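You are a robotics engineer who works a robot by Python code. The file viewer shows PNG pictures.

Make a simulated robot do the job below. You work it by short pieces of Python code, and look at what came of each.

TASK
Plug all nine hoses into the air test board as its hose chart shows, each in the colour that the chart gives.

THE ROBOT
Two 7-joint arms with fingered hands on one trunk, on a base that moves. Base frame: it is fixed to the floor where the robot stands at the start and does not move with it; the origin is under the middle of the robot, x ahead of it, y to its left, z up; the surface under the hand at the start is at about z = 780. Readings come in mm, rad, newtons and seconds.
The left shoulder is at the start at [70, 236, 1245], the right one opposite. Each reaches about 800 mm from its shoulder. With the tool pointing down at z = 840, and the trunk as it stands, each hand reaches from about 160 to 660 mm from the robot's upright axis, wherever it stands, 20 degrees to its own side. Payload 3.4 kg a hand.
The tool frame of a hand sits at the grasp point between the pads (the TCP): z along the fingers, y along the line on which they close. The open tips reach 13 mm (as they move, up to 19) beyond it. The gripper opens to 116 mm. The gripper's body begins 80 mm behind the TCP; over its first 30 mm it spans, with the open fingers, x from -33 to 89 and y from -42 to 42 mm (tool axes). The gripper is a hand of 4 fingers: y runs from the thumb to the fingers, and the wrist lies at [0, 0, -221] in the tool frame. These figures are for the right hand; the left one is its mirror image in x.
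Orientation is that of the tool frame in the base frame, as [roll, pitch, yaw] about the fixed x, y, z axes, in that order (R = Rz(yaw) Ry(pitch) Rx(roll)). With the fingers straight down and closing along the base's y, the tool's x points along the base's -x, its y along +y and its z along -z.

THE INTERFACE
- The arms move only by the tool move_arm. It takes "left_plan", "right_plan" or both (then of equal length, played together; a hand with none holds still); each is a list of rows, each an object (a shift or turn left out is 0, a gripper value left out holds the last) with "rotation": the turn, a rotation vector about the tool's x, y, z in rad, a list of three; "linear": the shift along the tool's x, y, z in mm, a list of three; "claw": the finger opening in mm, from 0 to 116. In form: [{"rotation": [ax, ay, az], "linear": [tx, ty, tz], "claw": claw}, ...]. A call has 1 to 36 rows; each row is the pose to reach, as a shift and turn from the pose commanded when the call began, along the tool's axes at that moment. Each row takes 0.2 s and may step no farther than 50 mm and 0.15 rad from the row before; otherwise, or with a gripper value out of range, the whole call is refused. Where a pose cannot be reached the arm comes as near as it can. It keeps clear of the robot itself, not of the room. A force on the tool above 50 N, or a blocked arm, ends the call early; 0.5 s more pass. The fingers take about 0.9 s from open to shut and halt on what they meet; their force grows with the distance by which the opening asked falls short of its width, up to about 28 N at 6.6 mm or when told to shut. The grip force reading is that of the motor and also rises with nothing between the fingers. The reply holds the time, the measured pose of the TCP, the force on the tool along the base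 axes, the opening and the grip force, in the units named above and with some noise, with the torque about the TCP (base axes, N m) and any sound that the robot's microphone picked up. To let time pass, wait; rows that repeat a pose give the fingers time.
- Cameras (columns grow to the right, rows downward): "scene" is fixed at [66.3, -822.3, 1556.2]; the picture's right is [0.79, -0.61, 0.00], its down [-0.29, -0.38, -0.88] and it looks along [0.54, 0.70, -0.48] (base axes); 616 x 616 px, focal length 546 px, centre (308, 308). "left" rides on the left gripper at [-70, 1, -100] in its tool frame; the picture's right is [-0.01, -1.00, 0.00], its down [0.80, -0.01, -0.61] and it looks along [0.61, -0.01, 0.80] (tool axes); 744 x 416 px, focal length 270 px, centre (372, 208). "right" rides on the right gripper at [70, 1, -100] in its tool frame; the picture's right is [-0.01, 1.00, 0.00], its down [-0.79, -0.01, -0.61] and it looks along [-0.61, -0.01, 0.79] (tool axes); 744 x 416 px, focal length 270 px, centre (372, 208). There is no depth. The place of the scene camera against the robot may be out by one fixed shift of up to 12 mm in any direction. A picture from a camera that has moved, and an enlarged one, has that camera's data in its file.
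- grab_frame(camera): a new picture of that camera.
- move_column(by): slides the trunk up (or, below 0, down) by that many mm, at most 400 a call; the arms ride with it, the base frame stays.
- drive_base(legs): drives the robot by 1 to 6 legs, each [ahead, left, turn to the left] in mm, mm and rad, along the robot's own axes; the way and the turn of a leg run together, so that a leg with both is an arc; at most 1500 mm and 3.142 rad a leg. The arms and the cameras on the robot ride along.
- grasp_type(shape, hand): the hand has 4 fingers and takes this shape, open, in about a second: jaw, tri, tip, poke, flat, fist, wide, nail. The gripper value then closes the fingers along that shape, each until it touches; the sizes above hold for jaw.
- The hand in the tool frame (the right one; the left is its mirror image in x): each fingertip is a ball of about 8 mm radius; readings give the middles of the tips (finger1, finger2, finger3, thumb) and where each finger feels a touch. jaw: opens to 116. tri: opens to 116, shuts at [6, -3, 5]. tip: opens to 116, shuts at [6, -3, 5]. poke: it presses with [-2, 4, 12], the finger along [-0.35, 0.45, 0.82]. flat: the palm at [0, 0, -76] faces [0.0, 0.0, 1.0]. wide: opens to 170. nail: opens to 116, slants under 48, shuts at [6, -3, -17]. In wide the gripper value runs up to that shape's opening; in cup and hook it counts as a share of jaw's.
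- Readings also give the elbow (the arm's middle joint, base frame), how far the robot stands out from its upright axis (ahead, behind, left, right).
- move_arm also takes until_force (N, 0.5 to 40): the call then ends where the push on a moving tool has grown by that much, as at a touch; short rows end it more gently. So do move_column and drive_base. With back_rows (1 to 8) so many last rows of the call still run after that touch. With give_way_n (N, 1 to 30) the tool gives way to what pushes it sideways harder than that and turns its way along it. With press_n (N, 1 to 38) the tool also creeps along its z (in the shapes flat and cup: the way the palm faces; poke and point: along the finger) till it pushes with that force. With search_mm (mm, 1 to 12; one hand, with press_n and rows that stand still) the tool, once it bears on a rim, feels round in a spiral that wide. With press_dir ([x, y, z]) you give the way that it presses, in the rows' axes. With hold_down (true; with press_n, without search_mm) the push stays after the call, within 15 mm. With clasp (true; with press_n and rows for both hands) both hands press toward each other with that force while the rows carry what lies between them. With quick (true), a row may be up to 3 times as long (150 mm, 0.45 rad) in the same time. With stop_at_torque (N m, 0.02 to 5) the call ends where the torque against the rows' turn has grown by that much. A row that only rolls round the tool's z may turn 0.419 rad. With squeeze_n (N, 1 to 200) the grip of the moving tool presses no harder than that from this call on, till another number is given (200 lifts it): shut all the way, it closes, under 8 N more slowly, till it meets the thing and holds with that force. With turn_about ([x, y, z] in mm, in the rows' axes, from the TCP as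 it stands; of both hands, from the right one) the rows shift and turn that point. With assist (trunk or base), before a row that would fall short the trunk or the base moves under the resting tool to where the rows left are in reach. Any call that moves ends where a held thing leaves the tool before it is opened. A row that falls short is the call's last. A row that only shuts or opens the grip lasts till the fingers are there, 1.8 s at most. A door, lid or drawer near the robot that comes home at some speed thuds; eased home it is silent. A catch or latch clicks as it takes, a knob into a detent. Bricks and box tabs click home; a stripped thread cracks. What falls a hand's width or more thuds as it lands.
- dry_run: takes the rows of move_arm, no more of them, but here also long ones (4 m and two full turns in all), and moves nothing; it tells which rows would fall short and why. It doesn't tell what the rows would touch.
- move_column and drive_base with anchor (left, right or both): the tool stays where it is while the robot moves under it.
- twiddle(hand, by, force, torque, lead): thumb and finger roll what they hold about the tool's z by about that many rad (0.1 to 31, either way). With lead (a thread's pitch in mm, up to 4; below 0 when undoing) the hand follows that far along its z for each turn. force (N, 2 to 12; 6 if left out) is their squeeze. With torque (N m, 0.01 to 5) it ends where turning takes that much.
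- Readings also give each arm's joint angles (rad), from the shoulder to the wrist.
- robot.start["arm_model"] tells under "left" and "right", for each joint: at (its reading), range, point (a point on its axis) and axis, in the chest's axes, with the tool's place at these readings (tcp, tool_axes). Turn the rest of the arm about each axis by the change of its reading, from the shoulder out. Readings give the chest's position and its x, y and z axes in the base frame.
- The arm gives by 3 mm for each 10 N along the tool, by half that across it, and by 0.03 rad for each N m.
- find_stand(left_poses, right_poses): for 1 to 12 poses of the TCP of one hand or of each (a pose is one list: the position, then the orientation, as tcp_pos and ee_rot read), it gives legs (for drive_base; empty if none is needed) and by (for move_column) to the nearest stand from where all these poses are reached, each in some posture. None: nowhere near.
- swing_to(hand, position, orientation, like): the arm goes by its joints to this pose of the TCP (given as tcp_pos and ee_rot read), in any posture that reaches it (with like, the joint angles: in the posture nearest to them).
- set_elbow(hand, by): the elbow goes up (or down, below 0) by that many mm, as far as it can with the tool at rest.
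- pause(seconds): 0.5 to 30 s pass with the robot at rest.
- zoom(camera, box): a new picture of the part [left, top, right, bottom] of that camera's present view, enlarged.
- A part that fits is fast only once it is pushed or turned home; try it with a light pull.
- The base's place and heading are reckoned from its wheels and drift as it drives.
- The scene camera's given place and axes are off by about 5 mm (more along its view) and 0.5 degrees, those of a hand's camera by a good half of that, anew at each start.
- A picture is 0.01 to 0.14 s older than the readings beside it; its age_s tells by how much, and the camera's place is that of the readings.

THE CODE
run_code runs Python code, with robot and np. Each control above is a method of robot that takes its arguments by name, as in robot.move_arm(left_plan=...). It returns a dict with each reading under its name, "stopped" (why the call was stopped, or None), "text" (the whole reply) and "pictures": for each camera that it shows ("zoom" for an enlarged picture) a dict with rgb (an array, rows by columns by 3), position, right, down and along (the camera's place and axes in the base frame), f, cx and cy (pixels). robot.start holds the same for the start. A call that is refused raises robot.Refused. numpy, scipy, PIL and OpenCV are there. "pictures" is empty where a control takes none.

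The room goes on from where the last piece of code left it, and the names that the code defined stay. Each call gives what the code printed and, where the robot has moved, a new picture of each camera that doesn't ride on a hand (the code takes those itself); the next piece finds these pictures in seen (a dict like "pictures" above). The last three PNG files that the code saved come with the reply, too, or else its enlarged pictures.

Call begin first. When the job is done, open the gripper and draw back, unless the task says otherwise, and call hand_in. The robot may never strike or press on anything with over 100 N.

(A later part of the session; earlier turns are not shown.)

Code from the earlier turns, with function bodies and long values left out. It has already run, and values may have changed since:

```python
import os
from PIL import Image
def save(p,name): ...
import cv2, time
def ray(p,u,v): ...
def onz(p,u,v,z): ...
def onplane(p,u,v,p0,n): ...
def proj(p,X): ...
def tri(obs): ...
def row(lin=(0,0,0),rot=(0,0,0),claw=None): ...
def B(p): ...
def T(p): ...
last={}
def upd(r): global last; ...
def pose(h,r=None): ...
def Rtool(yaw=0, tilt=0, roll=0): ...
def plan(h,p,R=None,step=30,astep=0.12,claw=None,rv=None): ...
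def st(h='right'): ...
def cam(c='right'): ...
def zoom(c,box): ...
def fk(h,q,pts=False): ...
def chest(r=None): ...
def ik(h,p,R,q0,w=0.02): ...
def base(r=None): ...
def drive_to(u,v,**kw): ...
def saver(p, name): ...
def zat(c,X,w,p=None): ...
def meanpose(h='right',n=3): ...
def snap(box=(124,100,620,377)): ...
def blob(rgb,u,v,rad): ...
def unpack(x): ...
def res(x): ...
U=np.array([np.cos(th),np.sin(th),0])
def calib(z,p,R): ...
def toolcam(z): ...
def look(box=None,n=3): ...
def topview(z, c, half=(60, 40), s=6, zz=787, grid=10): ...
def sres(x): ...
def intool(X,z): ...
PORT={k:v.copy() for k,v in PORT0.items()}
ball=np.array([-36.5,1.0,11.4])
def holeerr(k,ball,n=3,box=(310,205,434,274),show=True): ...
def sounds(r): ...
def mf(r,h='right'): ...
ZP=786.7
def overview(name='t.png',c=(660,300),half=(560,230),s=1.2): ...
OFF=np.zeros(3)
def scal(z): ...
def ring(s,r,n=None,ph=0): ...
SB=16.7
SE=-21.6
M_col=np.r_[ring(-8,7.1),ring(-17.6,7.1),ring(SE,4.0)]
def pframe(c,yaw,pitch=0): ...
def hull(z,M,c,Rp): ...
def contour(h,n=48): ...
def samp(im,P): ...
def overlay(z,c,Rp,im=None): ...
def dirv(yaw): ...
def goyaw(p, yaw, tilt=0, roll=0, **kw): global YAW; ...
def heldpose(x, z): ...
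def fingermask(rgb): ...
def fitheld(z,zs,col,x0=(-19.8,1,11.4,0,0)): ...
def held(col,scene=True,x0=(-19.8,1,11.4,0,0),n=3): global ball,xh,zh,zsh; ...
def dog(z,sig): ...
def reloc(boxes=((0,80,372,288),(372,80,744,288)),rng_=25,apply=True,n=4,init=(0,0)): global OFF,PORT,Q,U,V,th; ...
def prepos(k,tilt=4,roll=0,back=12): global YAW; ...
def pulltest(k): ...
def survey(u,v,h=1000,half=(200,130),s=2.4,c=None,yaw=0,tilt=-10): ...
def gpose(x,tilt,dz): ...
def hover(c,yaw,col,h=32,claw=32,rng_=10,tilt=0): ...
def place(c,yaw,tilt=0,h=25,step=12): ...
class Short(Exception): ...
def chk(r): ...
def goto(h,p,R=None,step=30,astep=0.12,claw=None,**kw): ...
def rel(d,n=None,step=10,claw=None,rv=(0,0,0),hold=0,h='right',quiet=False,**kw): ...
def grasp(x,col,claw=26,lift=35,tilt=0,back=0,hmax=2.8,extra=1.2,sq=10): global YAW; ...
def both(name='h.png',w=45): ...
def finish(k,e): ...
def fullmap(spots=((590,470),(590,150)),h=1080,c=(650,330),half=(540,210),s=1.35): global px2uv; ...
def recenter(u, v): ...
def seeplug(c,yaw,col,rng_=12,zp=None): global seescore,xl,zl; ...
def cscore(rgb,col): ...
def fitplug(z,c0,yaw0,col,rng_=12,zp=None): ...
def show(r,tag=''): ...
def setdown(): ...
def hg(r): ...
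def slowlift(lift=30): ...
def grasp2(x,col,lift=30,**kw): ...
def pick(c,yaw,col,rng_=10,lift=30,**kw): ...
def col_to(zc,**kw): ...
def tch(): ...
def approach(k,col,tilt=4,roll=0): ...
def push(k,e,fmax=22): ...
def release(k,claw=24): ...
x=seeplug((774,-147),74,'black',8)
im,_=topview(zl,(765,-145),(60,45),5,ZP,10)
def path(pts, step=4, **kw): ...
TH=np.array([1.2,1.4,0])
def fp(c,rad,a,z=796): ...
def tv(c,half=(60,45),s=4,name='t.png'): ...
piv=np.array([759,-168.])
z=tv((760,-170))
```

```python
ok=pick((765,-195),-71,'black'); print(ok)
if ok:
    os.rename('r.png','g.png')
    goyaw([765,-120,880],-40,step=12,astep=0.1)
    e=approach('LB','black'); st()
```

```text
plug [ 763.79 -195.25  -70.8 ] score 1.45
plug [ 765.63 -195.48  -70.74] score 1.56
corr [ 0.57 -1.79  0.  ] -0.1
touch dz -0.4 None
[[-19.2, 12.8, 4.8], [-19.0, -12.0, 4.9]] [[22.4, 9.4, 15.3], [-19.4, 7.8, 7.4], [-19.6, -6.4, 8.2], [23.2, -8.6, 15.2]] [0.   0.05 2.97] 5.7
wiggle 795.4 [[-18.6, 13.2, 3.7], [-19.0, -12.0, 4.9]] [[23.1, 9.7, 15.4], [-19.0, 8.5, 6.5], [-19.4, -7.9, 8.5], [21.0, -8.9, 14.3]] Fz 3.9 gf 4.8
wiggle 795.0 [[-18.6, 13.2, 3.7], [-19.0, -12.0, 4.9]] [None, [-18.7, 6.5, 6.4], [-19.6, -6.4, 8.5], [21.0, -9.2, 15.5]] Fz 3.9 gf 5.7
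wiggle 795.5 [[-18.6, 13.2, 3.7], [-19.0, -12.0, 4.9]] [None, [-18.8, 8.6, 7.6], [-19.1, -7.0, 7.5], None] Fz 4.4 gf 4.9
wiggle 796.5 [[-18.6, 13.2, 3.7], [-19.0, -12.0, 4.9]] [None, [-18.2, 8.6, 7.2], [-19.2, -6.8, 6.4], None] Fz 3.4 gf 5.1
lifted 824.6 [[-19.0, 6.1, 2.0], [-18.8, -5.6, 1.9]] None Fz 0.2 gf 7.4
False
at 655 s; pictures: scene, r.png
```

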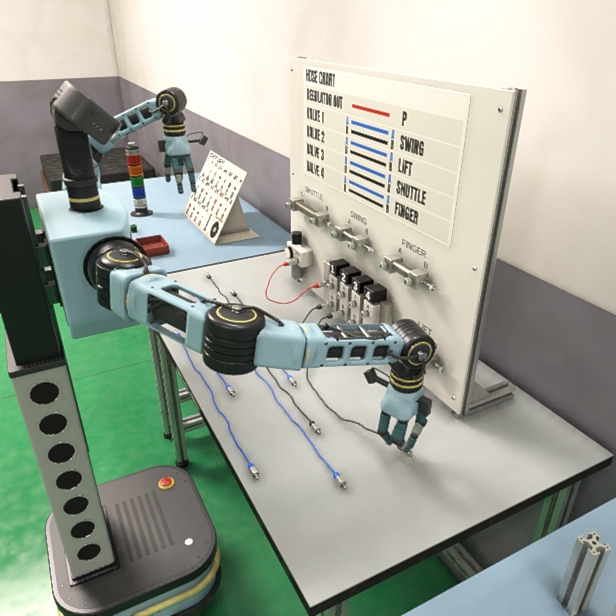

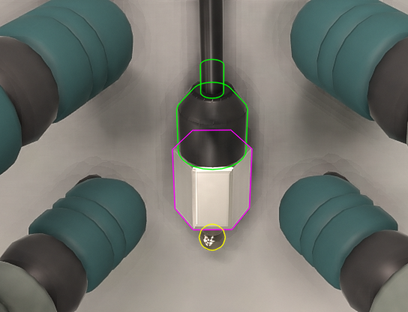

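```python
both('h.png',50)
setdown()
x=seeplug(xl,xl[2],'black',8)
ok=grasp(x,'black',extra=0,lift=0,sq=20); print(last['text'][last['text'].find('right_finger_gap'):][:330])
```

```text
plug [ 764.89 -194.99  -68.75] score 1.47
plug [ 765.12 -195.13  -68.76] score 1.57
corr [-0.54  0.22  0.  ] -0.0
touch dz 0.3 None
[[-18.8, 10.5, 3.9], [-18.9, -13.1, 3.6]] [None, [-18.3, 5.5, 6.2], [-19.0, -8.3, 7.2], None] [-0.63 -0.2   4.46] 4.9
right_finger_gap: 0.0
right_gripper_force: 4.9
right_shape: jaw
right_fingertips: [[19.5, 7.6, 6.5], [-18.8, 10.5, 3.9], [-18.9, -13.1, 3.6], [19.0, -7.5, 5.5]]
right_touch: [-, [-18.3, 5.5, 6.2], [-19.0, -8.3, 7.2], -]
right_joint angles: [1.351, 1.216, -1.595, 1.063, 1.611, -1.326, -0.529]
right_elbow: [450.9, -167.4, 1086.8]
at 672 s; pictures: scene, h.png, r.png
```

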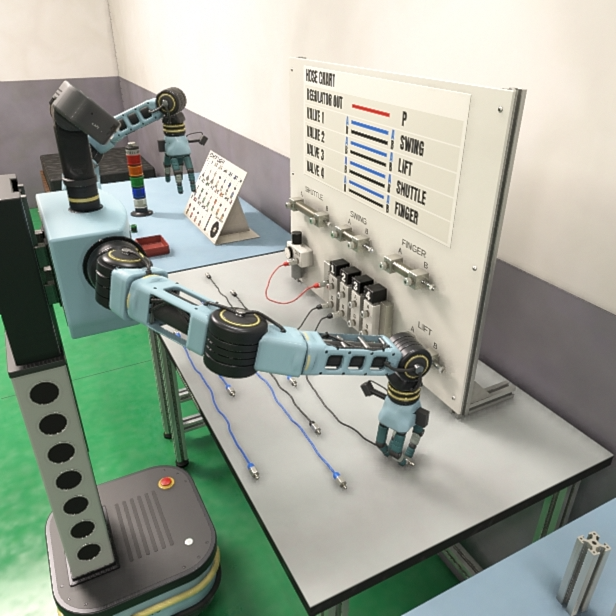

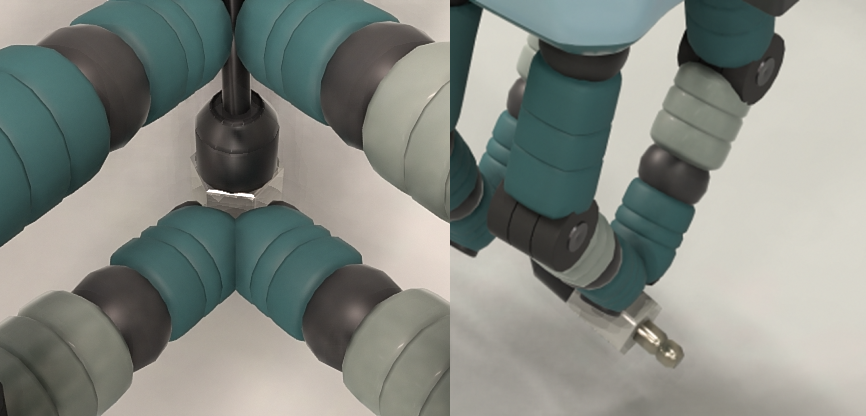

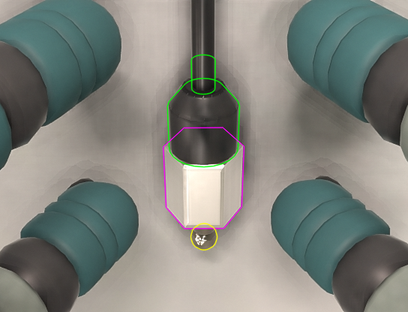

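```python
def reclose(dz=0,sq=10,wait=4):
    r=rel([0,0,dz],n=1,claw=22,hold=3); f0=mf(r)[2]
    r=upd(robot.move_arm(right_plan=[row(claw=0),row(claw=0)],squeeze_n=sq))
    for i in range(wait): r=upd(robot.pause(seconds=0.7))
    show(r,f'open Fz {f0:.1f} hg {hg(r):.1f}')
    return r
for dz in (0,1,1,1): r=reclose(dz)
```

```text
open Fz 0.1 hg 7.4 795.4 [[-19.1, 7.9, 2.9], [-19.2, -6.9, 1.7]] [None, [-18.9, 5.4, 3.5], [-19.4, -3.6, 3.8], None] Fz 1.0 gf 4.8
open Fz -0.2 hg 11.9 794.9 [[-18.1, 11.0, 4.1], [-18.6, -12.8, 4.0]] [None, [-17.7, 6.0, 6.3], [-18.4, -8.3, 6.8], None] Fz 2.9 gf 5.0
open Fz -0.2 hg 8.4 796.4 [[-19.1, 9.4, 2.6], [-18.5, -7.5, 2.2]] [None, [-18.0, 5.5, 4.4], [-18.7, -4.3, 3.8], None] Fz 1.2 gf 5.0
open Fz 0.0 hg 8.9 797.3 [[-18.9, 8.9, 4.3], [-18.1, -9.0, 3.0]] [None, [-18.4, 5.9, 6.1], [-19.0, -5.2, 6.0], None] Fz 1.8 gf 4.5
at 698 s; pictures: scene
```

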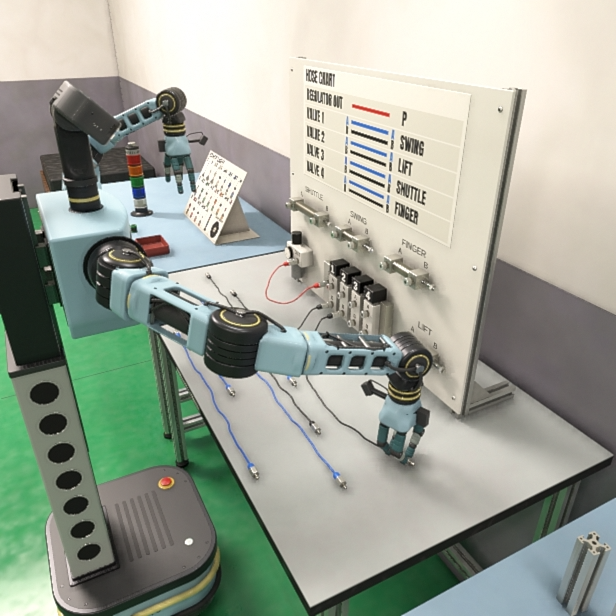

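```python
def grasp2(x,col,lift=30,**kw):
    if not grasp(x,col,extra=0,lift=0,**kw): return False
    r=last
    for i in range(6):
        if hg(r)<10.0: break
        r=reclose((0.5,0.5,0.5,-1,0.5,0.5)[i],wait=3)
    return slowlift(lift)
ok=slowlift(); print(ok)
if ok:
    goyaw([765,-120,880],-40,step=12,astep=0.1)
    e=approach('LB','black'); st()
```

```text
lifted 826.0 [[-18.2, 8.4, 3.4], [-18.4, -6.3, 1.3]] [None, [-16.1, 8.1, 11.0], [-19.9, -3.9, 10.0], None] Fz 0.2 gf 10.3
True
held [-19.28   0.62  13.07  -4.48  -2.15] ball [-35.92  -0.69  13.7 ] score 0.85
hole seen-model [ 0.   -2.76 -3.28] r mm 4.69 hole-ball [13.22 -3.12 -4.6 ]
right UVz [831.94 -52.99 902.7 ] rpy [ 0.21 -4.41  3.43] F [-0.41 -0.66  0.2 ] gap 0.1 gf 10.3 q [ 1.53  1.05 -1.49  1.22  1.53 -1.54 -1.46] elb [ 505.77  -78.63 1109.2 ]
at 713 s; pictures: scene, r.png
```

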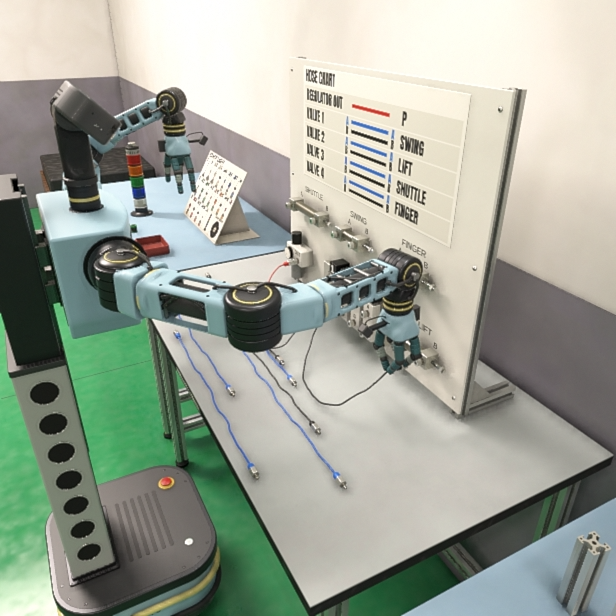

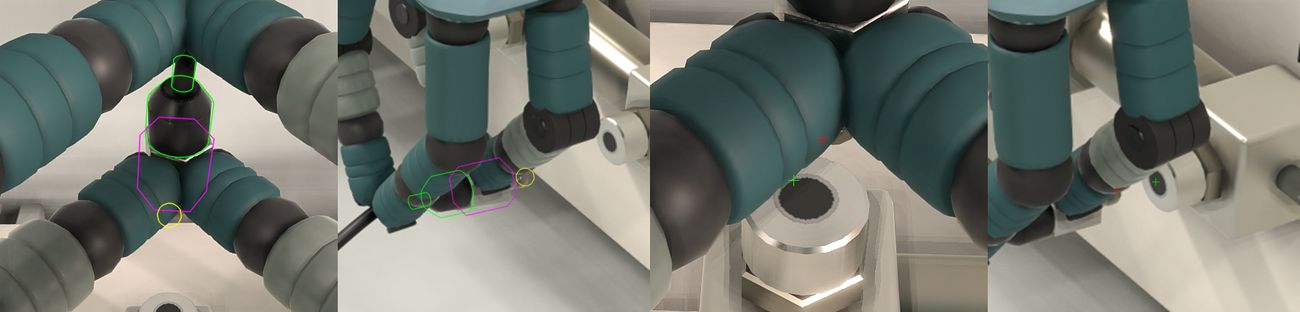

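```python
rel([-12,0,0],step=4)
z=look((310,165,434,270),n=4); zs=scal(zat('scene',z['tp']+z['tR']@[-25,0,10],40))
a=np.array(z['rgb']); b=np.array(zs['rgb'])
for im,zz in ((a,z),(b,zs)):
    for X,cl in ((B(PORT['LB']),(0,255,0)),(z['tp']+z['tR']@ball,(255,0,0))): cv2.drawMarker(im,tuple(int(q) for q in proj(zz,X)),cl,0,8)
Image.fromarray(a).save('r.png'); Image.fromarray(b).save('s.png'); print(last.get('right_touch'))
```

```text
[None, [-14.7, 7.4, 9.9], [-18.0, -4.2, 9.1], None]
at 717 s; pictures: scene, r.png, s.png
```

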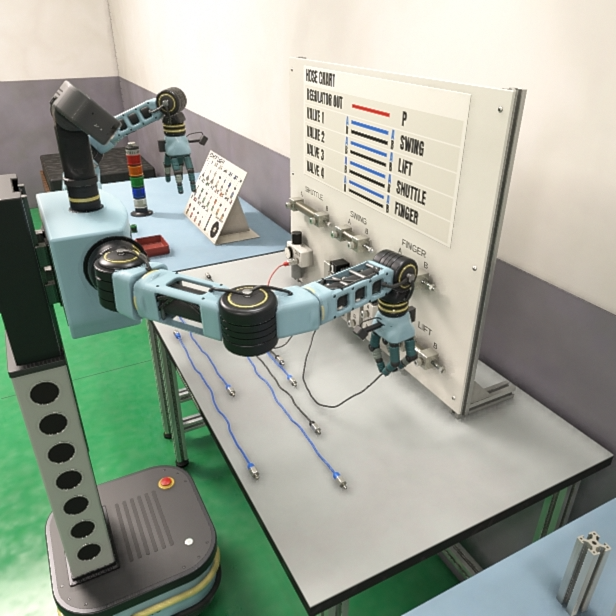

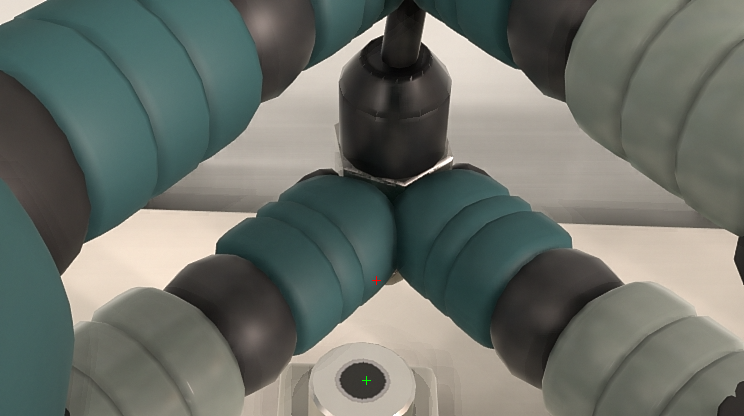

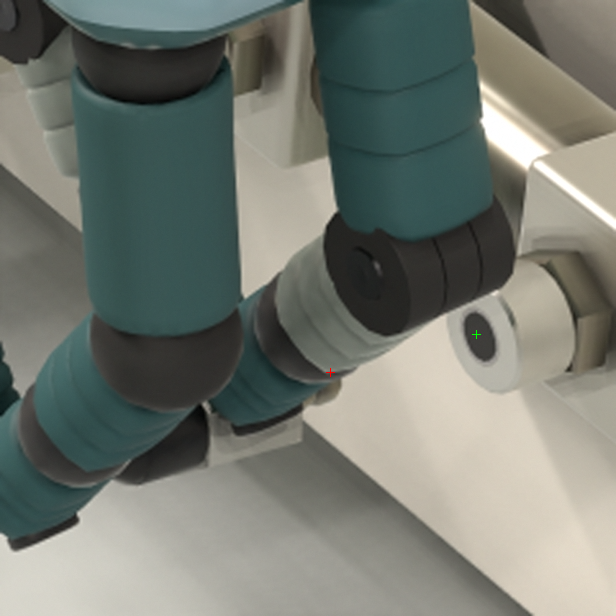

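```python
X1,er=tri([(z,390,265),(zs,321-4,383-2)]); b1=intool(X1,z); print(b1,er)
xh2,s=fitheld(z,zs,'black',x0=(b1[0]+16.7,b1[1]+0.4,b1[2]-0.8,-1.5,-3)); print(xh2,s)
c,Rp=heldpose(xh2,z); print(intool(B(c+Rp[:,0]*SB),z))
Image.fromarray(np.concatenate([overlay(z,c,Rp)[:,200:600],cv2.resize(overlay(zs,c,Rp),(416,416),interpolation=cv2.INTER_AREA)],1)).save('h.png')
```

```text
[-35.13   1.2   16.07] [0.0, 0.0]
[-19.05   1.31  14.08  -1.81  -7.66] 0.8751634340268281
[-35.59   0.79  16.3 ]
at 717 s; pictures: h.png
```

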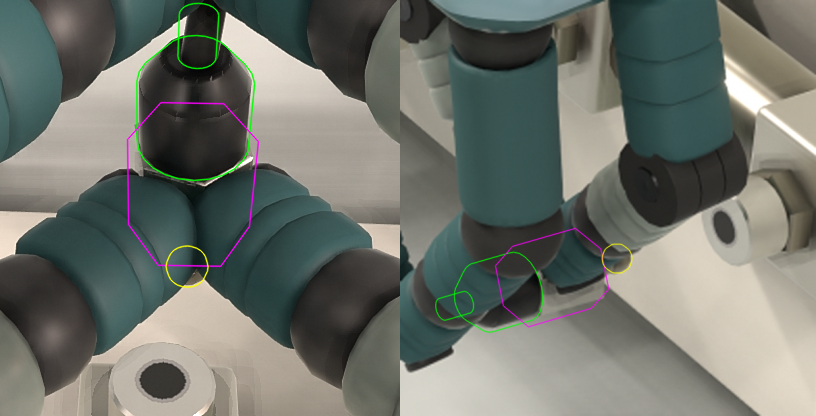

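```python
def holeerr(k,ball,n=3,box=(310,205,434,274),show=True):
    z=look(box,n=n); Pk=B(PORT[k]); u,v=proj(z,Pk); d=np.dot(Pk-z['position'],z['along'])
    rgb=np.array(z['rgb']); f=cv2.GaussianBlur(rgb.astype(np.float32),(0,0),1.5)
    m=((f[...,1]-f[...,0])/(f.sum(2)+1)>0.06)&((f[...,2]-f[...,1])/(f.sum(2)+1)>-0.04); m=cv2.morphologyEx(m.astype(np.uint8),cv2.MORPH_OPEN,np.ones((25,25),np.uint8)); m=cv2.dilate(m,np.ones((9,9),np.uint8))>0
    rgb[m]=180
    a,b,rr=blob(rgb,u,v,3.2*z['f']/d)
    H=T(onplane(z,a,b,Pk,U)); bw=T(z['tp']+z['tR']@ball)
    if show:
        im=np.array(z['rgb']); cv2.drawMarker(im,(int(a),int(b)),(0,255,0),0,14); cv2.drawMarker(im,tuple(int(x) for x in proj(z,B(bw))),(255,0,0),0,14); Image.fromarray(im).save('r.png')
    print('hole seen-model',H-PORT[k],'r mm',round(rr*d/z['f'],2),'hole-ball',H-bw)
    return H-bw
xh=xh2; ball=np.array([-35.3,1.1,16.2])
e=prepos('LB',8,0,back=15)
```

```text
hole seen-model [ 0.   -0.74  0.43] r mm 3.22 hole-ball [14.92 -0.14 -1.81]
at 722 s; pictures: scene, r.png
```

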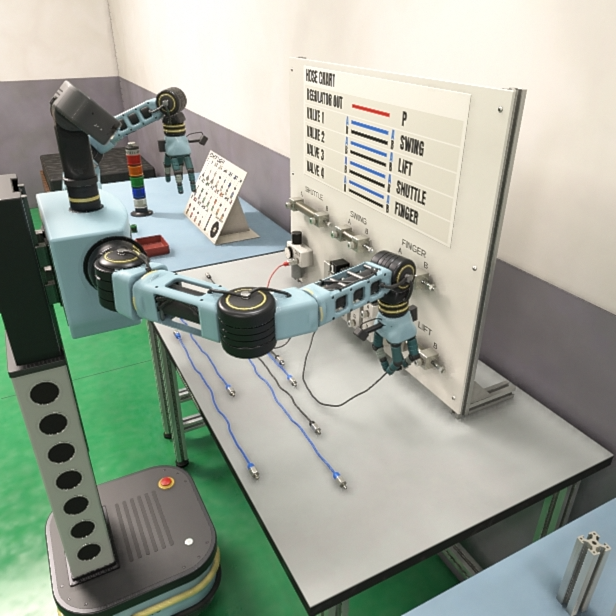

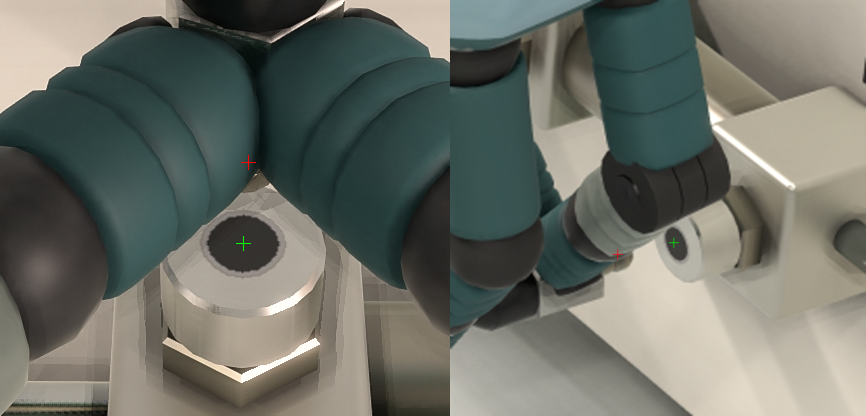

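```python
if finish('LB',np.array([14.9,-0.3,-1.5])):
    z=survey(740,150,1000,c=(700,160),half=(290,130),s=1.7,tilt=-12); st()
```

```text
halt [13.52 -2.14  2.12] [0.02 0.16 0.03]
-3.4:0.2,-0.2,-0.3 | -2.8:-0.3,0.1,-0.4 | -1.3:-0.1,0.4,-0.1 | -0.2:-1.1,0.0,-0.2 | 1.8:-2.7,0.7,0.7 | 2.4:-4.4,1.8,0.2 | 3.6:-4.0,1.0,0.8 | 4.4:-5.8,1.1,0.6 | 5.1:-6.7,1.4,1.1 | 6.6:-9.2,1.6,1.7 | 7.9:-10.2,0.8,1.7 | 8.6:-12.2,0.6,1.6 | 13.0:-10.2,0.2,0.8 | 13.3:-7.4,0.4,-0.6 | 13.4:-10.2,0.6,0.8 | 13.4:-13.2,2.1,0.6 | 13.4:-15.9,1.6,0.2 | 13.5:-19.1,1.2,-0.3 | 13.5:-22.6,0.7,-0.5
snapped False
at 740 s; pictures: scene
```

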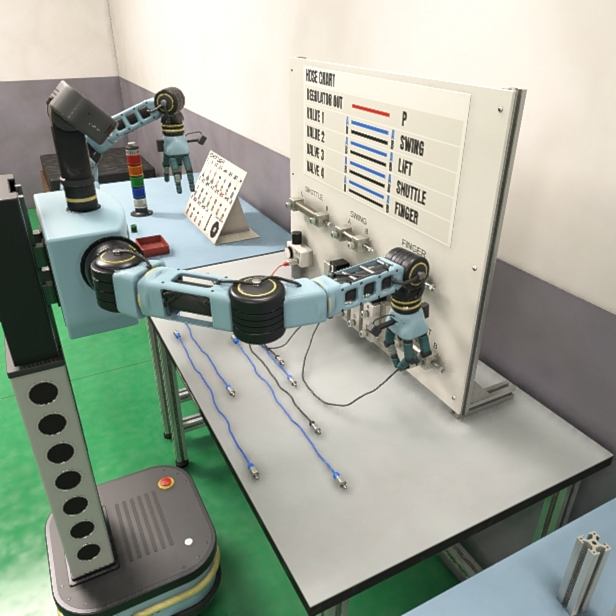

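```python
for i in range(14):
    r=rel([-1.5,0,0],n=1,hold=3); p,R=pose('right'); F=mf(r); b=T(p+R@ball)-PORT['LB']; print(b.round(1),F.round(1),end=' | ')
    if F[0]>5: break
both('h.png',45)
```

```text
[13.5 -2.2  2.1] [-22.7   1.6  -1. ] | [13.5 -2.1  2.3] [-18.4   1.3   1.8] | [13.5 -2.1  2.2] [-13.9   2.1   0.3] | [13.5 -2.1  2.2] [-10.8   2.1   0.5] | [13.4 -2.1  2.2] [-7.7  1.1  0.9] | [13.4 -2.   2.2] [-1.7  0.7  2.5] | [13.  -2.   2.1] [0.4 1.5 2.1] | [12.1 -1.1  0.5] [3.4 0.3 1.1] | [ 9.2 -1.4  0.1] [3.8 0.8 1.9] | [ 7.8 -1.1  0.2] [3.7 0.3 1.6] | [ 6.5 -1.7  0.7] [ 2.8 -0.1  0.5] | [ 6.7 -1.4 -0.8] [ 4.2 -0.7  1.5] | [ 4.3 -1.6 -0.9] [ 3.4 -0.   0. ] | [ 3.4 -1.7 -1.2] [ 2.5 -0.   0.7] |
at 754 s; pictures: scene, h.png
```

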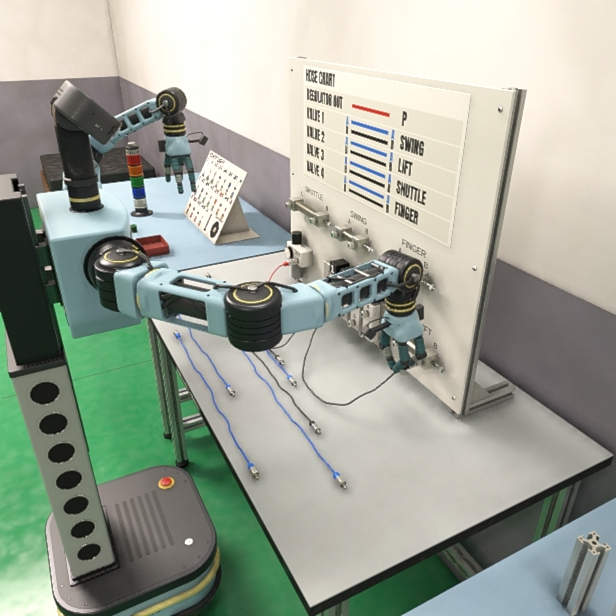

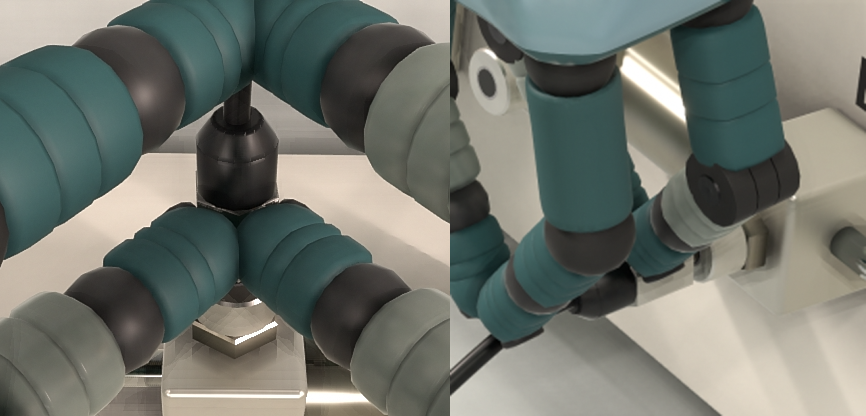

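```python
for i in range(8):
    r=rel([1.5,0,0],n=1,hold=3); p,R=pose('right'); F=mf(r); b=T(p+R@ball)-PORT['LB']; print(b.round(1),F.round(1),end=' | ')
    if F[0]<-7: break
rel([-3,0,0],n=2,hold=2); r=rel([0,0,0],n=1,claw=26,hold=3); both('h.png',45)
```

```text
[ 3.4 -1.6 -1.1] [ 0.3  0.2 -0.3] | [ 4.3 -1.4  1.5] [-3.3  1.1 -0.1] | [ 4.6 -1.7  1. ] [-3.3  0.7  0.6] | [ 7.5 -1.6  1.8] [-3.9  0.8  0.5] | [ 8.2 -0.8 -0.8] [-4.4  1.   0.7] | [ 8.3 -0.8  0.2] [-4.7  1.2  0.9] | [10.2 -1.4  1.1] [-4.6  0.8  0.6] | [11.2 -1.4  0.4] [-4.6  1.3  0.7] |
at 764 s; pictures: scene, h.png
```

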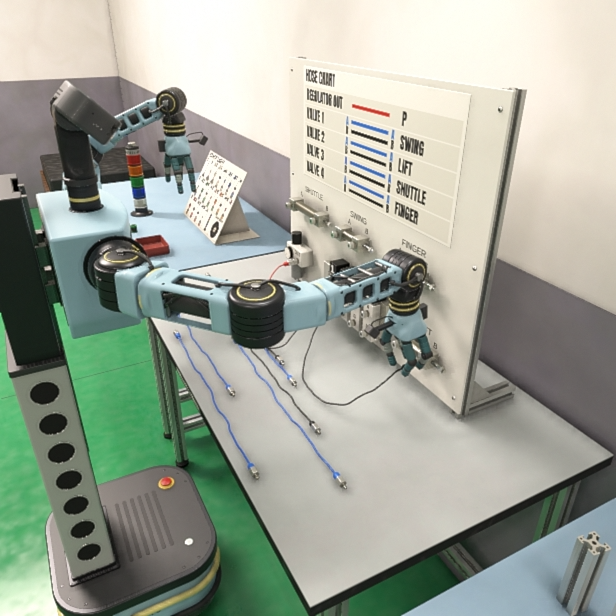

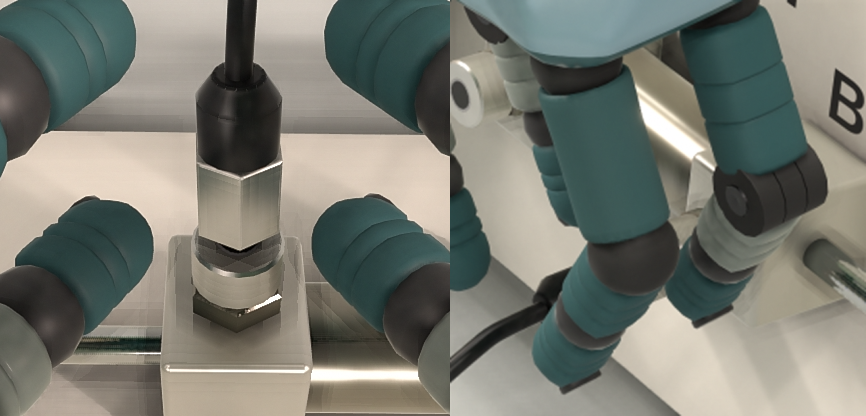

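```python
def inport(k,col):
    # how far the hex front stands off the port's face
    p,R=pose('right'); u,v=proj(calib(dict(f=270.2,cx=372,cy=208),p,R),B(PORT[k]-[15,0,0]))
    z=look((u-100,v-56,u+100,v+56),n=4); ppm=z['f']/np.dot(B(PORT[k]-[15,0,0])-z['position'],z['along']); sc=cv2.GaussianBlur(cscore(z['rgb'],col),(0,0),0.25*ppm)
    best=(-9,)
    for g in np.arange(-3,10,0.25):
        for dv_ in np.arange(-2.5,2.6,0.25):
            c=PORT[k]+[-8-g,dv_,0]; P,N=contour(hull(z,M_col,c,np.eye(3))); s=np.mean(np.tanh((samp(sc,P-N*.6*ppm)-samp(sc,P+N*.6*ppm))/0.3))
            if s>best[0]: best=(s,g,dv_,c)
    Image.fromarray(overlay(z,best[3],np.eye(3))[:,150:600]).save('r.png'); print('gap',best[1],'dv',best[2],'score',round(best[0],2)); return best[3]
def regrip(k,c,tilt=5,roll=0,sq=20,zt=5.0,xt=-21):
    global ball
    R=Rtool(0,tilt,roll); g=np.array([xt,0.5,zt]); goto('right',B(c)-R@g,R,step=3,claw=24,until_force=4)
    p,Rm=meanpose(); rel(c-T(p+Rm@g),n=1,hold=1)
    r=upd(robot.move_arm(right_plan=[row(claw=0),row(claw=0)],squeeze_n=sq))
    for i in range(3): r=upd(robot.pause(seconds=0.7))
    show(r,'regrip'); print(mf(r)); ball=g+[-SB,0,0]
def home(k,fmax=22,n=14):
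    log=[]
    for i in range(n):
        r=rel([1.5,0,0],n=1,hold=3); p,R=pose('right'); F=mf(r); b=T(p+R@ball)-PORT[k]; log.append(f'{b[0]:.1f}:{F[0]:.1f},{F[1]:.1f},{F[2]:.1f}')
        if r.get('heard') or F[0]<-fmax or np.abs(F[1:]).max()>8 or b[0]>14: break
    print(' | '.join(log)); return 'snap' in str(r.get('heard'))
c=inport('LB','black')
regrip('LB',c); both('h.png',45)
```

```text
gap 5.5 dv -2.0 score 0.72
regrip 893.3 [[-19.2, 11.9, 3.3], [-19.3, -11.6, 3.8]] [None, [-19.2, 8.0, 3.9], [-18.8, -6.1, 4.4], None] Fz -0.1 gf 19.8
[ 0.54 -0.23 -0.06]
at 774 s; pictures: scene, r.png, h.png
```

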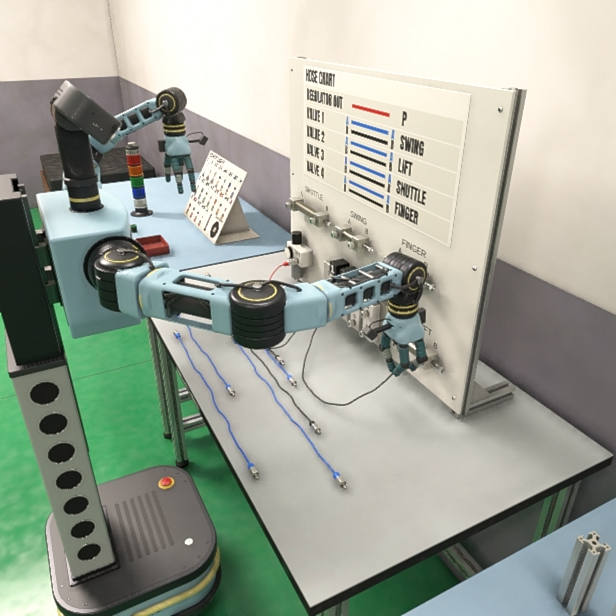

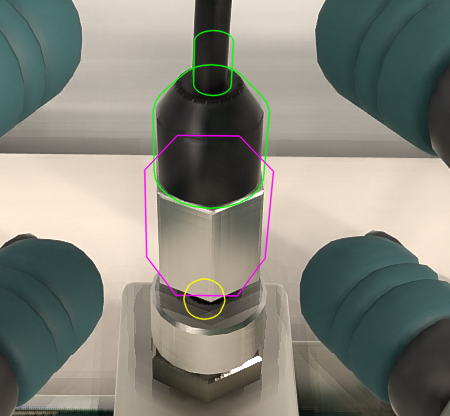

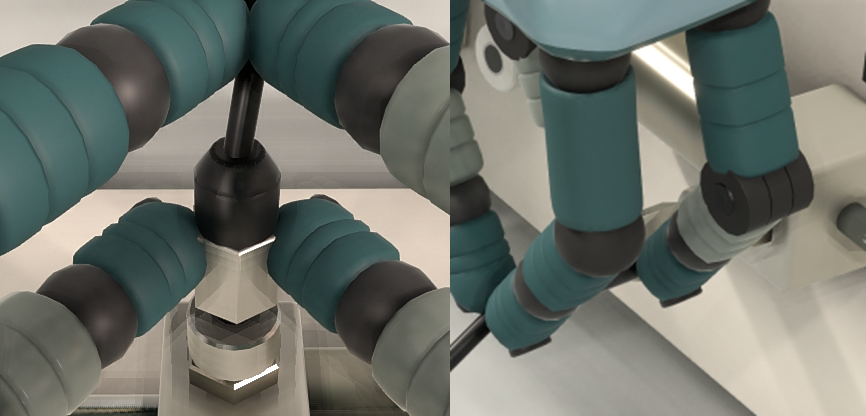

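```python
ok=home('LB'); print('snapped',ok)
if ok:
    ok=pulltest('LB'); print('holds',ok)
    if ok:
        release('LB'); z=survey(740,150,1000,c=(700,160),half=(290,130),s=1.7,tilt=-12); st()
else: both('h.png')
```

```text
HEARD snap
4.9:-4.1,0.9,-0.1 | 5.1:-7.4,0.3,0.0 | 4.9:-10.6,1.3,0.1 | 5.4:-13.2,0.8,0.2 | 8.3:-10.4,0.7,0.8
snapped True
pull b [ 9.2 -1.   1.3] F [ 6.5 -0.7  0.1]
holds True
right UVz [ 741.8   148.05 1001.6 ] rpy [-0.21 12.32 -0.47] F [-0.21  0.07 -0.2 ] gap 115.7 gf 0.0 q [ 1.8   0.82 -1.56  1.56  1.88 -1.9  -0.77] elb [ 550.63  -37.75 1161.6 ]
at 793 s; pictures: scene, p.png, t.png
```

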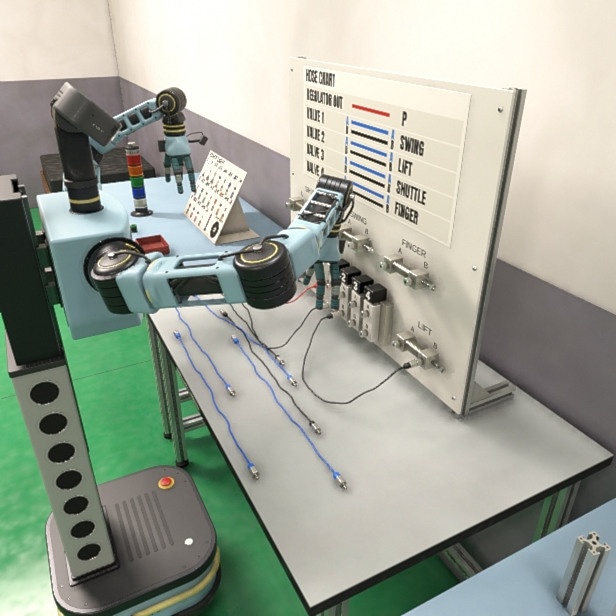

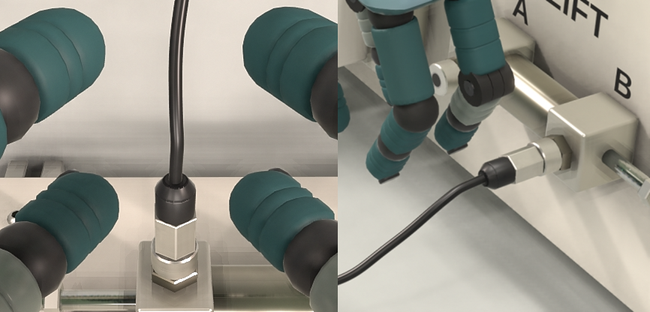

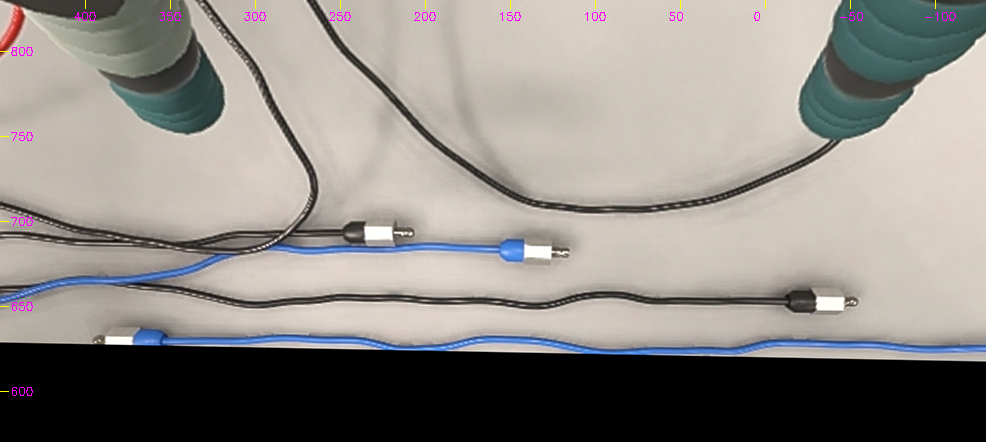

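```python
col_to(1240,anchor='right'); r=upd(robot.set_elbow(hand='right',by=-90)); st()
ok=pick((682,135),-92,'blue'); print(ok); st()
if ok: held('blue')
```

```text
right UVz [ 742.83  150.02 1001.7 ] rpy [-0.15 12.26 -0.47] F [ 0.34 -0.96 -0.2 ] gap 115.7 gf 0.1 q [ 1.09  0.76 -0.99  1.62  1.38 -1.97 -0.8 ] elb [ 544.9   -28.77 1158.6 ]
plug [681.78 135.18 -92.47] score 1.59
plug [683.22 134.87 -92.61] score 1.65
corr [0.24 0.06 0.  ] -0.0
touch dz -1.2 [None, [-19.0, 20.5, 14.0], None, [13.3, -20.9, 13.9]]
[[-18.4, 8.9, 3.2], [-19.2, -7.8, 3.4]] [[17.4, 8.9, 14.9], [-18.4, 5.2, 5.2], [-19.3, -5.4, 4.6], [17.0, -7.2, 14.9]] [-0.43 -0.73  5.34] 4.8
lifted 823.8 [[-19.4, 7.5, 2.4], [-18.5, -5.8, 2.7]] [None, [-19.4, 6.0, 6.7], [-20.6, -4.6, 8.4], None] Fz 0.2 gf 9.6
True
right UVz [681.93 154.83 823.8 ] rpy [ -0.15  -0.06 -92.6 ] F [ 0.58 -1.23  0.2 ] gap 0.0 gf 9.6 q [ 0.69  0.94 -1.16  1.88  1.   -1.41  0.93] elb [ 472.43  -60.98 1109.9 ]
held [-19.47   0.97  10.33  -1.61  -0.73] ball [-36.17   0.5   10.55] score 1.07
at 819 s; pictures: scene, r.png, h.png
```

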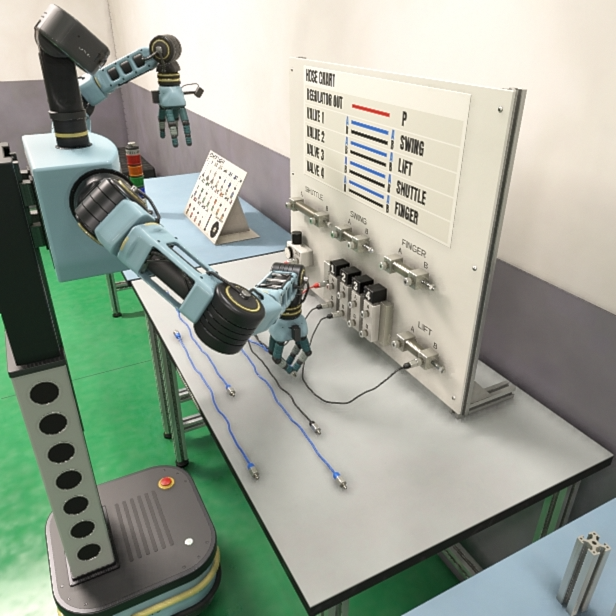

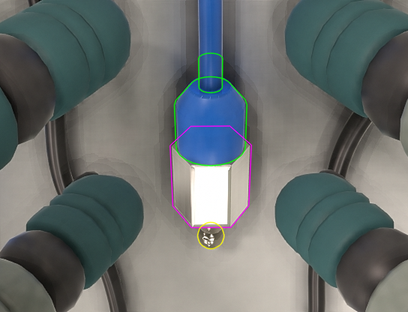

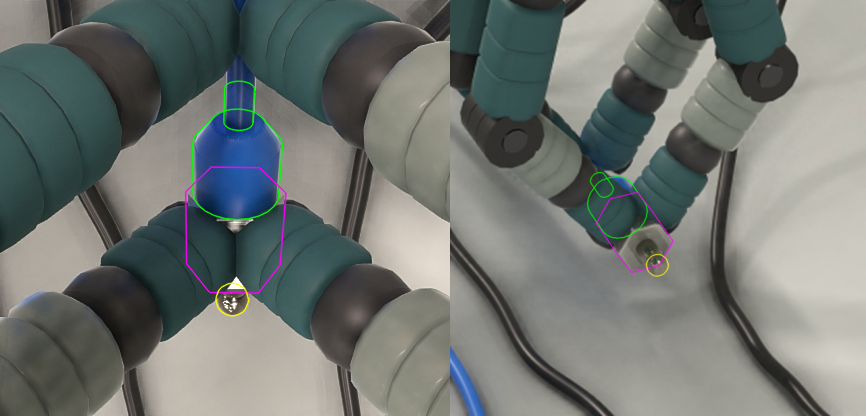

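```python
goyaw([605,150,835],-95,step=10); goyaw([595,110,890],-92,step=10); st()
goyaw([595,30,905],-90,step=10); st(); print(tch())
def sv(c=(680,330),half=(440,200),s=1.2):
    z=scal(zoom('scene',[150,230,450,530])); im,_=topview(z,c,half,s,ZP,50); Image.fromarray(im).save('t.png')
save(zoom('scene',[150,250,350,450]),'s.png')
```

```text
right UVz [597.71 109.52 890.4 ] rpy [ -0.09   0.   -92.49] F [ 0.54  0.48 -0.5 ] gap 0.0 gf 10.1 q [ 0.6   1.36 -1.07  2.33  1.13 -1.38  1.  ] elb [ 405.17 -116.08 1183.9 ]
right UVz [594.83  29.5  905.9 ] rpy [ -0.32   0.06 -90.08] F [ 0.1  -0.69 -0.6 ] gap 0.0 gf 9.9 q [ 0.59  1.65 -1.04  2.28  1.32 -1.19  0.7 ] elb [ 362.54 -130.18 1247.3 ]
True
at 825 s; pictures: scene, s.png
```

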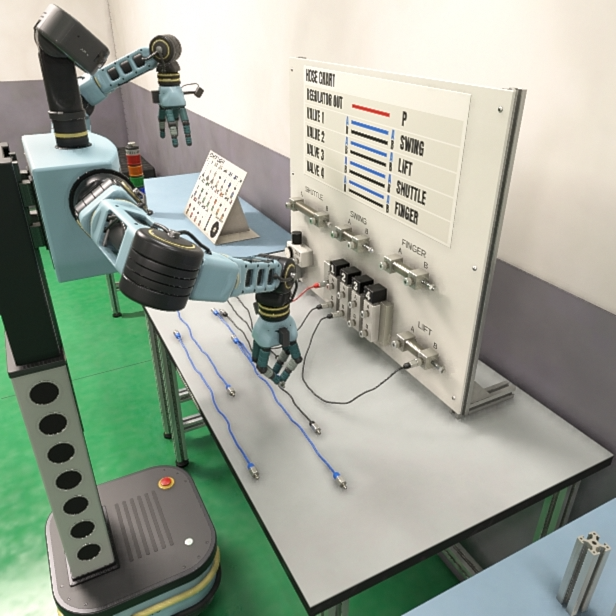

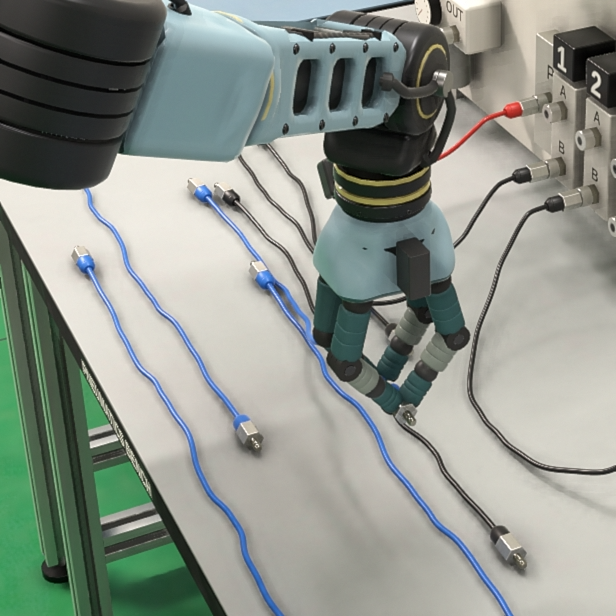

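```python
r=upd(robot.set_elbow(hand='right',by=-100)); st()
r=upd(robot.move_column(by=100))
r=upd(robot.drive_base(legs=[[-110,-20,0]])); st(); print(tch())
z=scal(zoom('scene',[150,250,350,450])); im,_=topview(z,(600,480),(200,120),2.2,ZP,20); Image.fromarray(im).save('t.png')
```

```text
right UVz [595.21  28.95 905.5 ] rpy [ -0.38   0.   -89.68] F [ 0.31  1.36 -0.9 ] gap 0.0 gf 9.5 q [ 1.51  1.65 -1.92  2.29  1.31 -1.27  0.67] elb [ 354.25 -129.44 1225.  ]
right UVz [ 486.15    8.97 1004.7 ] rpy [ -0.49   0.   -89.57] F [ 0.42 -0.14  0.3 ] gap 0.0 gf 10.0 q [ 1.48  1.65 -1.89  2.29  1.3  -1.26  0.68] elb [ 243.34 -150.7  1327.1 ]
True
at 832 s; pictures: scene, t.png
```

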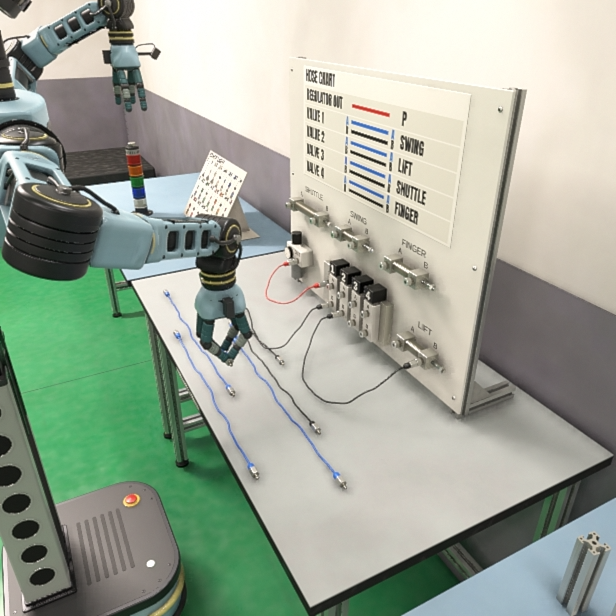

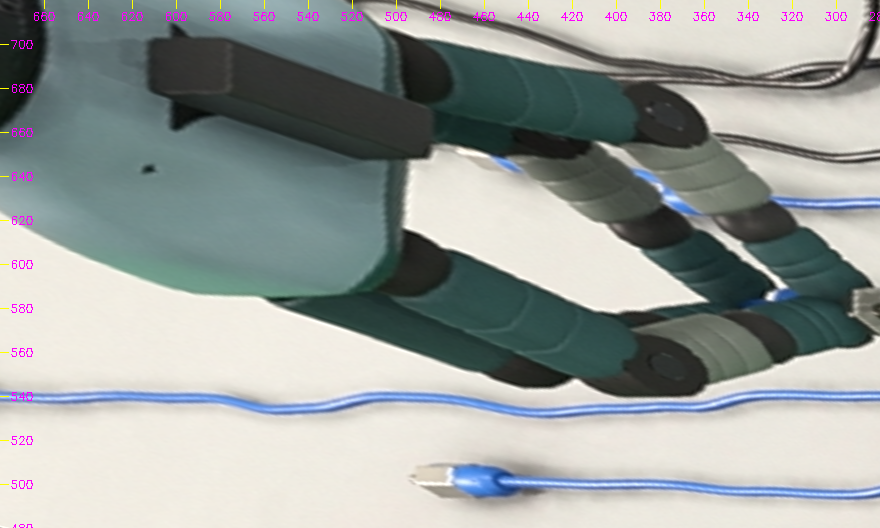

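```python
goyaw([570,-10,1010],-80,step=12); st()
drive_to(268+OFF[0],440+OFF[1]); st()
goyaw([745,60,1000],-30,step=12); st()
z=scal(zoom('scene',[150,250,350,450])); save(z,'s.png')
```

```text
right UVz [ 569.73   -9.66 1011.4 ] rpy [ -0.02  -0.06 -79.94] F [-0.42  0.14  1.1 ] gap 0.0 gf 10.8 q [ 1.49  1.42 -1.81  1.96  1.43 -1.28  0.39] elb [ 308.45 -141.16 1322.  ]
base (array([280.45, 431.96]), -0.143) None
right UVz [ 678.17   64.08 1012.  ] rpy [  0.15  -0.17 -80.05] F [ 0.16 -0.38  0.9 ] gap 0.0 gf 10.3 q [ 1.49  1.42 -1.81  1.96  1.43 -1.28  0.39] elb [ 417.86  -63.65 1322.7 ]
right UVz [747.69  59.7  998.  ] rpy [ -0.26   0.34 -30.32] F [ 0.17 -0.48 -0.4 ] gap 0.0 gf 9.8 q [ 1.44  1.19 -1.76  1.64  1.5  -1.27 -0.58] elb [ 475.4  -45.  1316.8]
at 839 s; pictures: scene, s.png
```

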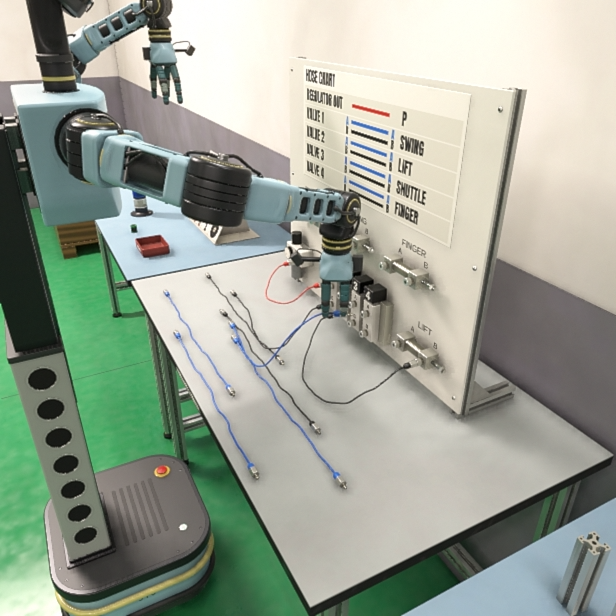

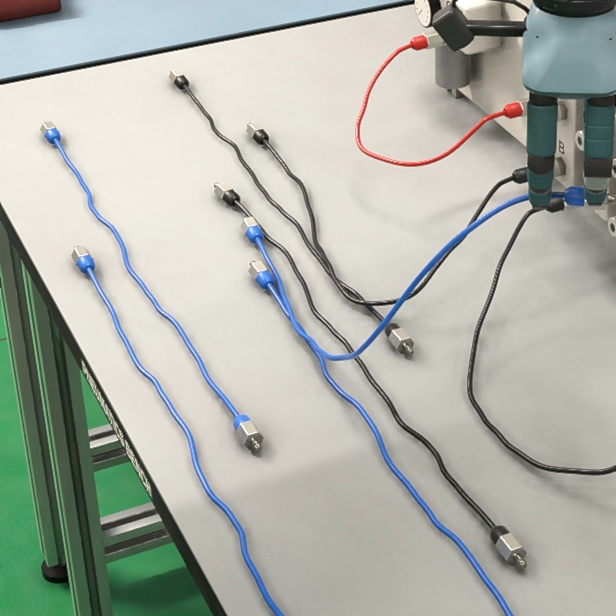

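```python
goyaw([690,200,1100],-75,step=12); col_to(1420,anchor='right'); st()
goyaw([655,330,1230],-88,step=12); st()
goyaw([652,385,1315],-90,step=8); goyaw([650,390,1368],-90,step=8); st(); print(tch())
goyaw([598,470,1368],-90,step=8); upd(robot.pause(seconds=3)); st()
save(zoom('scene',[150,200,350,400]),'s.png')
```

```text
right UVz [ 684.74  200.79 1100.7 ] rpy [  0.38   0.   -74.55] F [ 0.21 -0.07 -0.5 ] gap 0.0 gf 10.0 q [ 1.5   1.09 -1.81  2.06  1.39 -1.31  0.73] elb [ 498.5   -29.26 1403.3 ]
right UVz [ 656.48  331.   1229.4 ] rpy [ -0.26  -0.11 -88.13] F [-0.35 -0.35 -0.2 ] gap 0.0 gf 10.2 q [ 1.69  0.74 -1.6   2.12  1.68 -1.57  1.35] elb [ 568.38   35.   1447.  ]
right UVz [ 648.78  391.01 1367.1 ] rpy [ -0.21   0.23 -89.74] F [-0.09  0.59 -0.6 ] gap 0.0 gf 9.9 q [ 1.92  0.48 -1.39  1.86  1.98 -1.79  1.46] elb [ 589.2    99.11 1512.  ]
True
right UVz [ 598.44  468.05 1369.3 ] rpy [ -0.15  -0.06 -90.25] F [0.4  0.76 0.4 ] gap 0.0 gf 9.3 q [ 1.97  0.22 -1.39  1.81  2.02 -1.72  1.67] elb [ 597.55  168.39 1531.7 ]
at 863 s; pictures: scene, s.png
```

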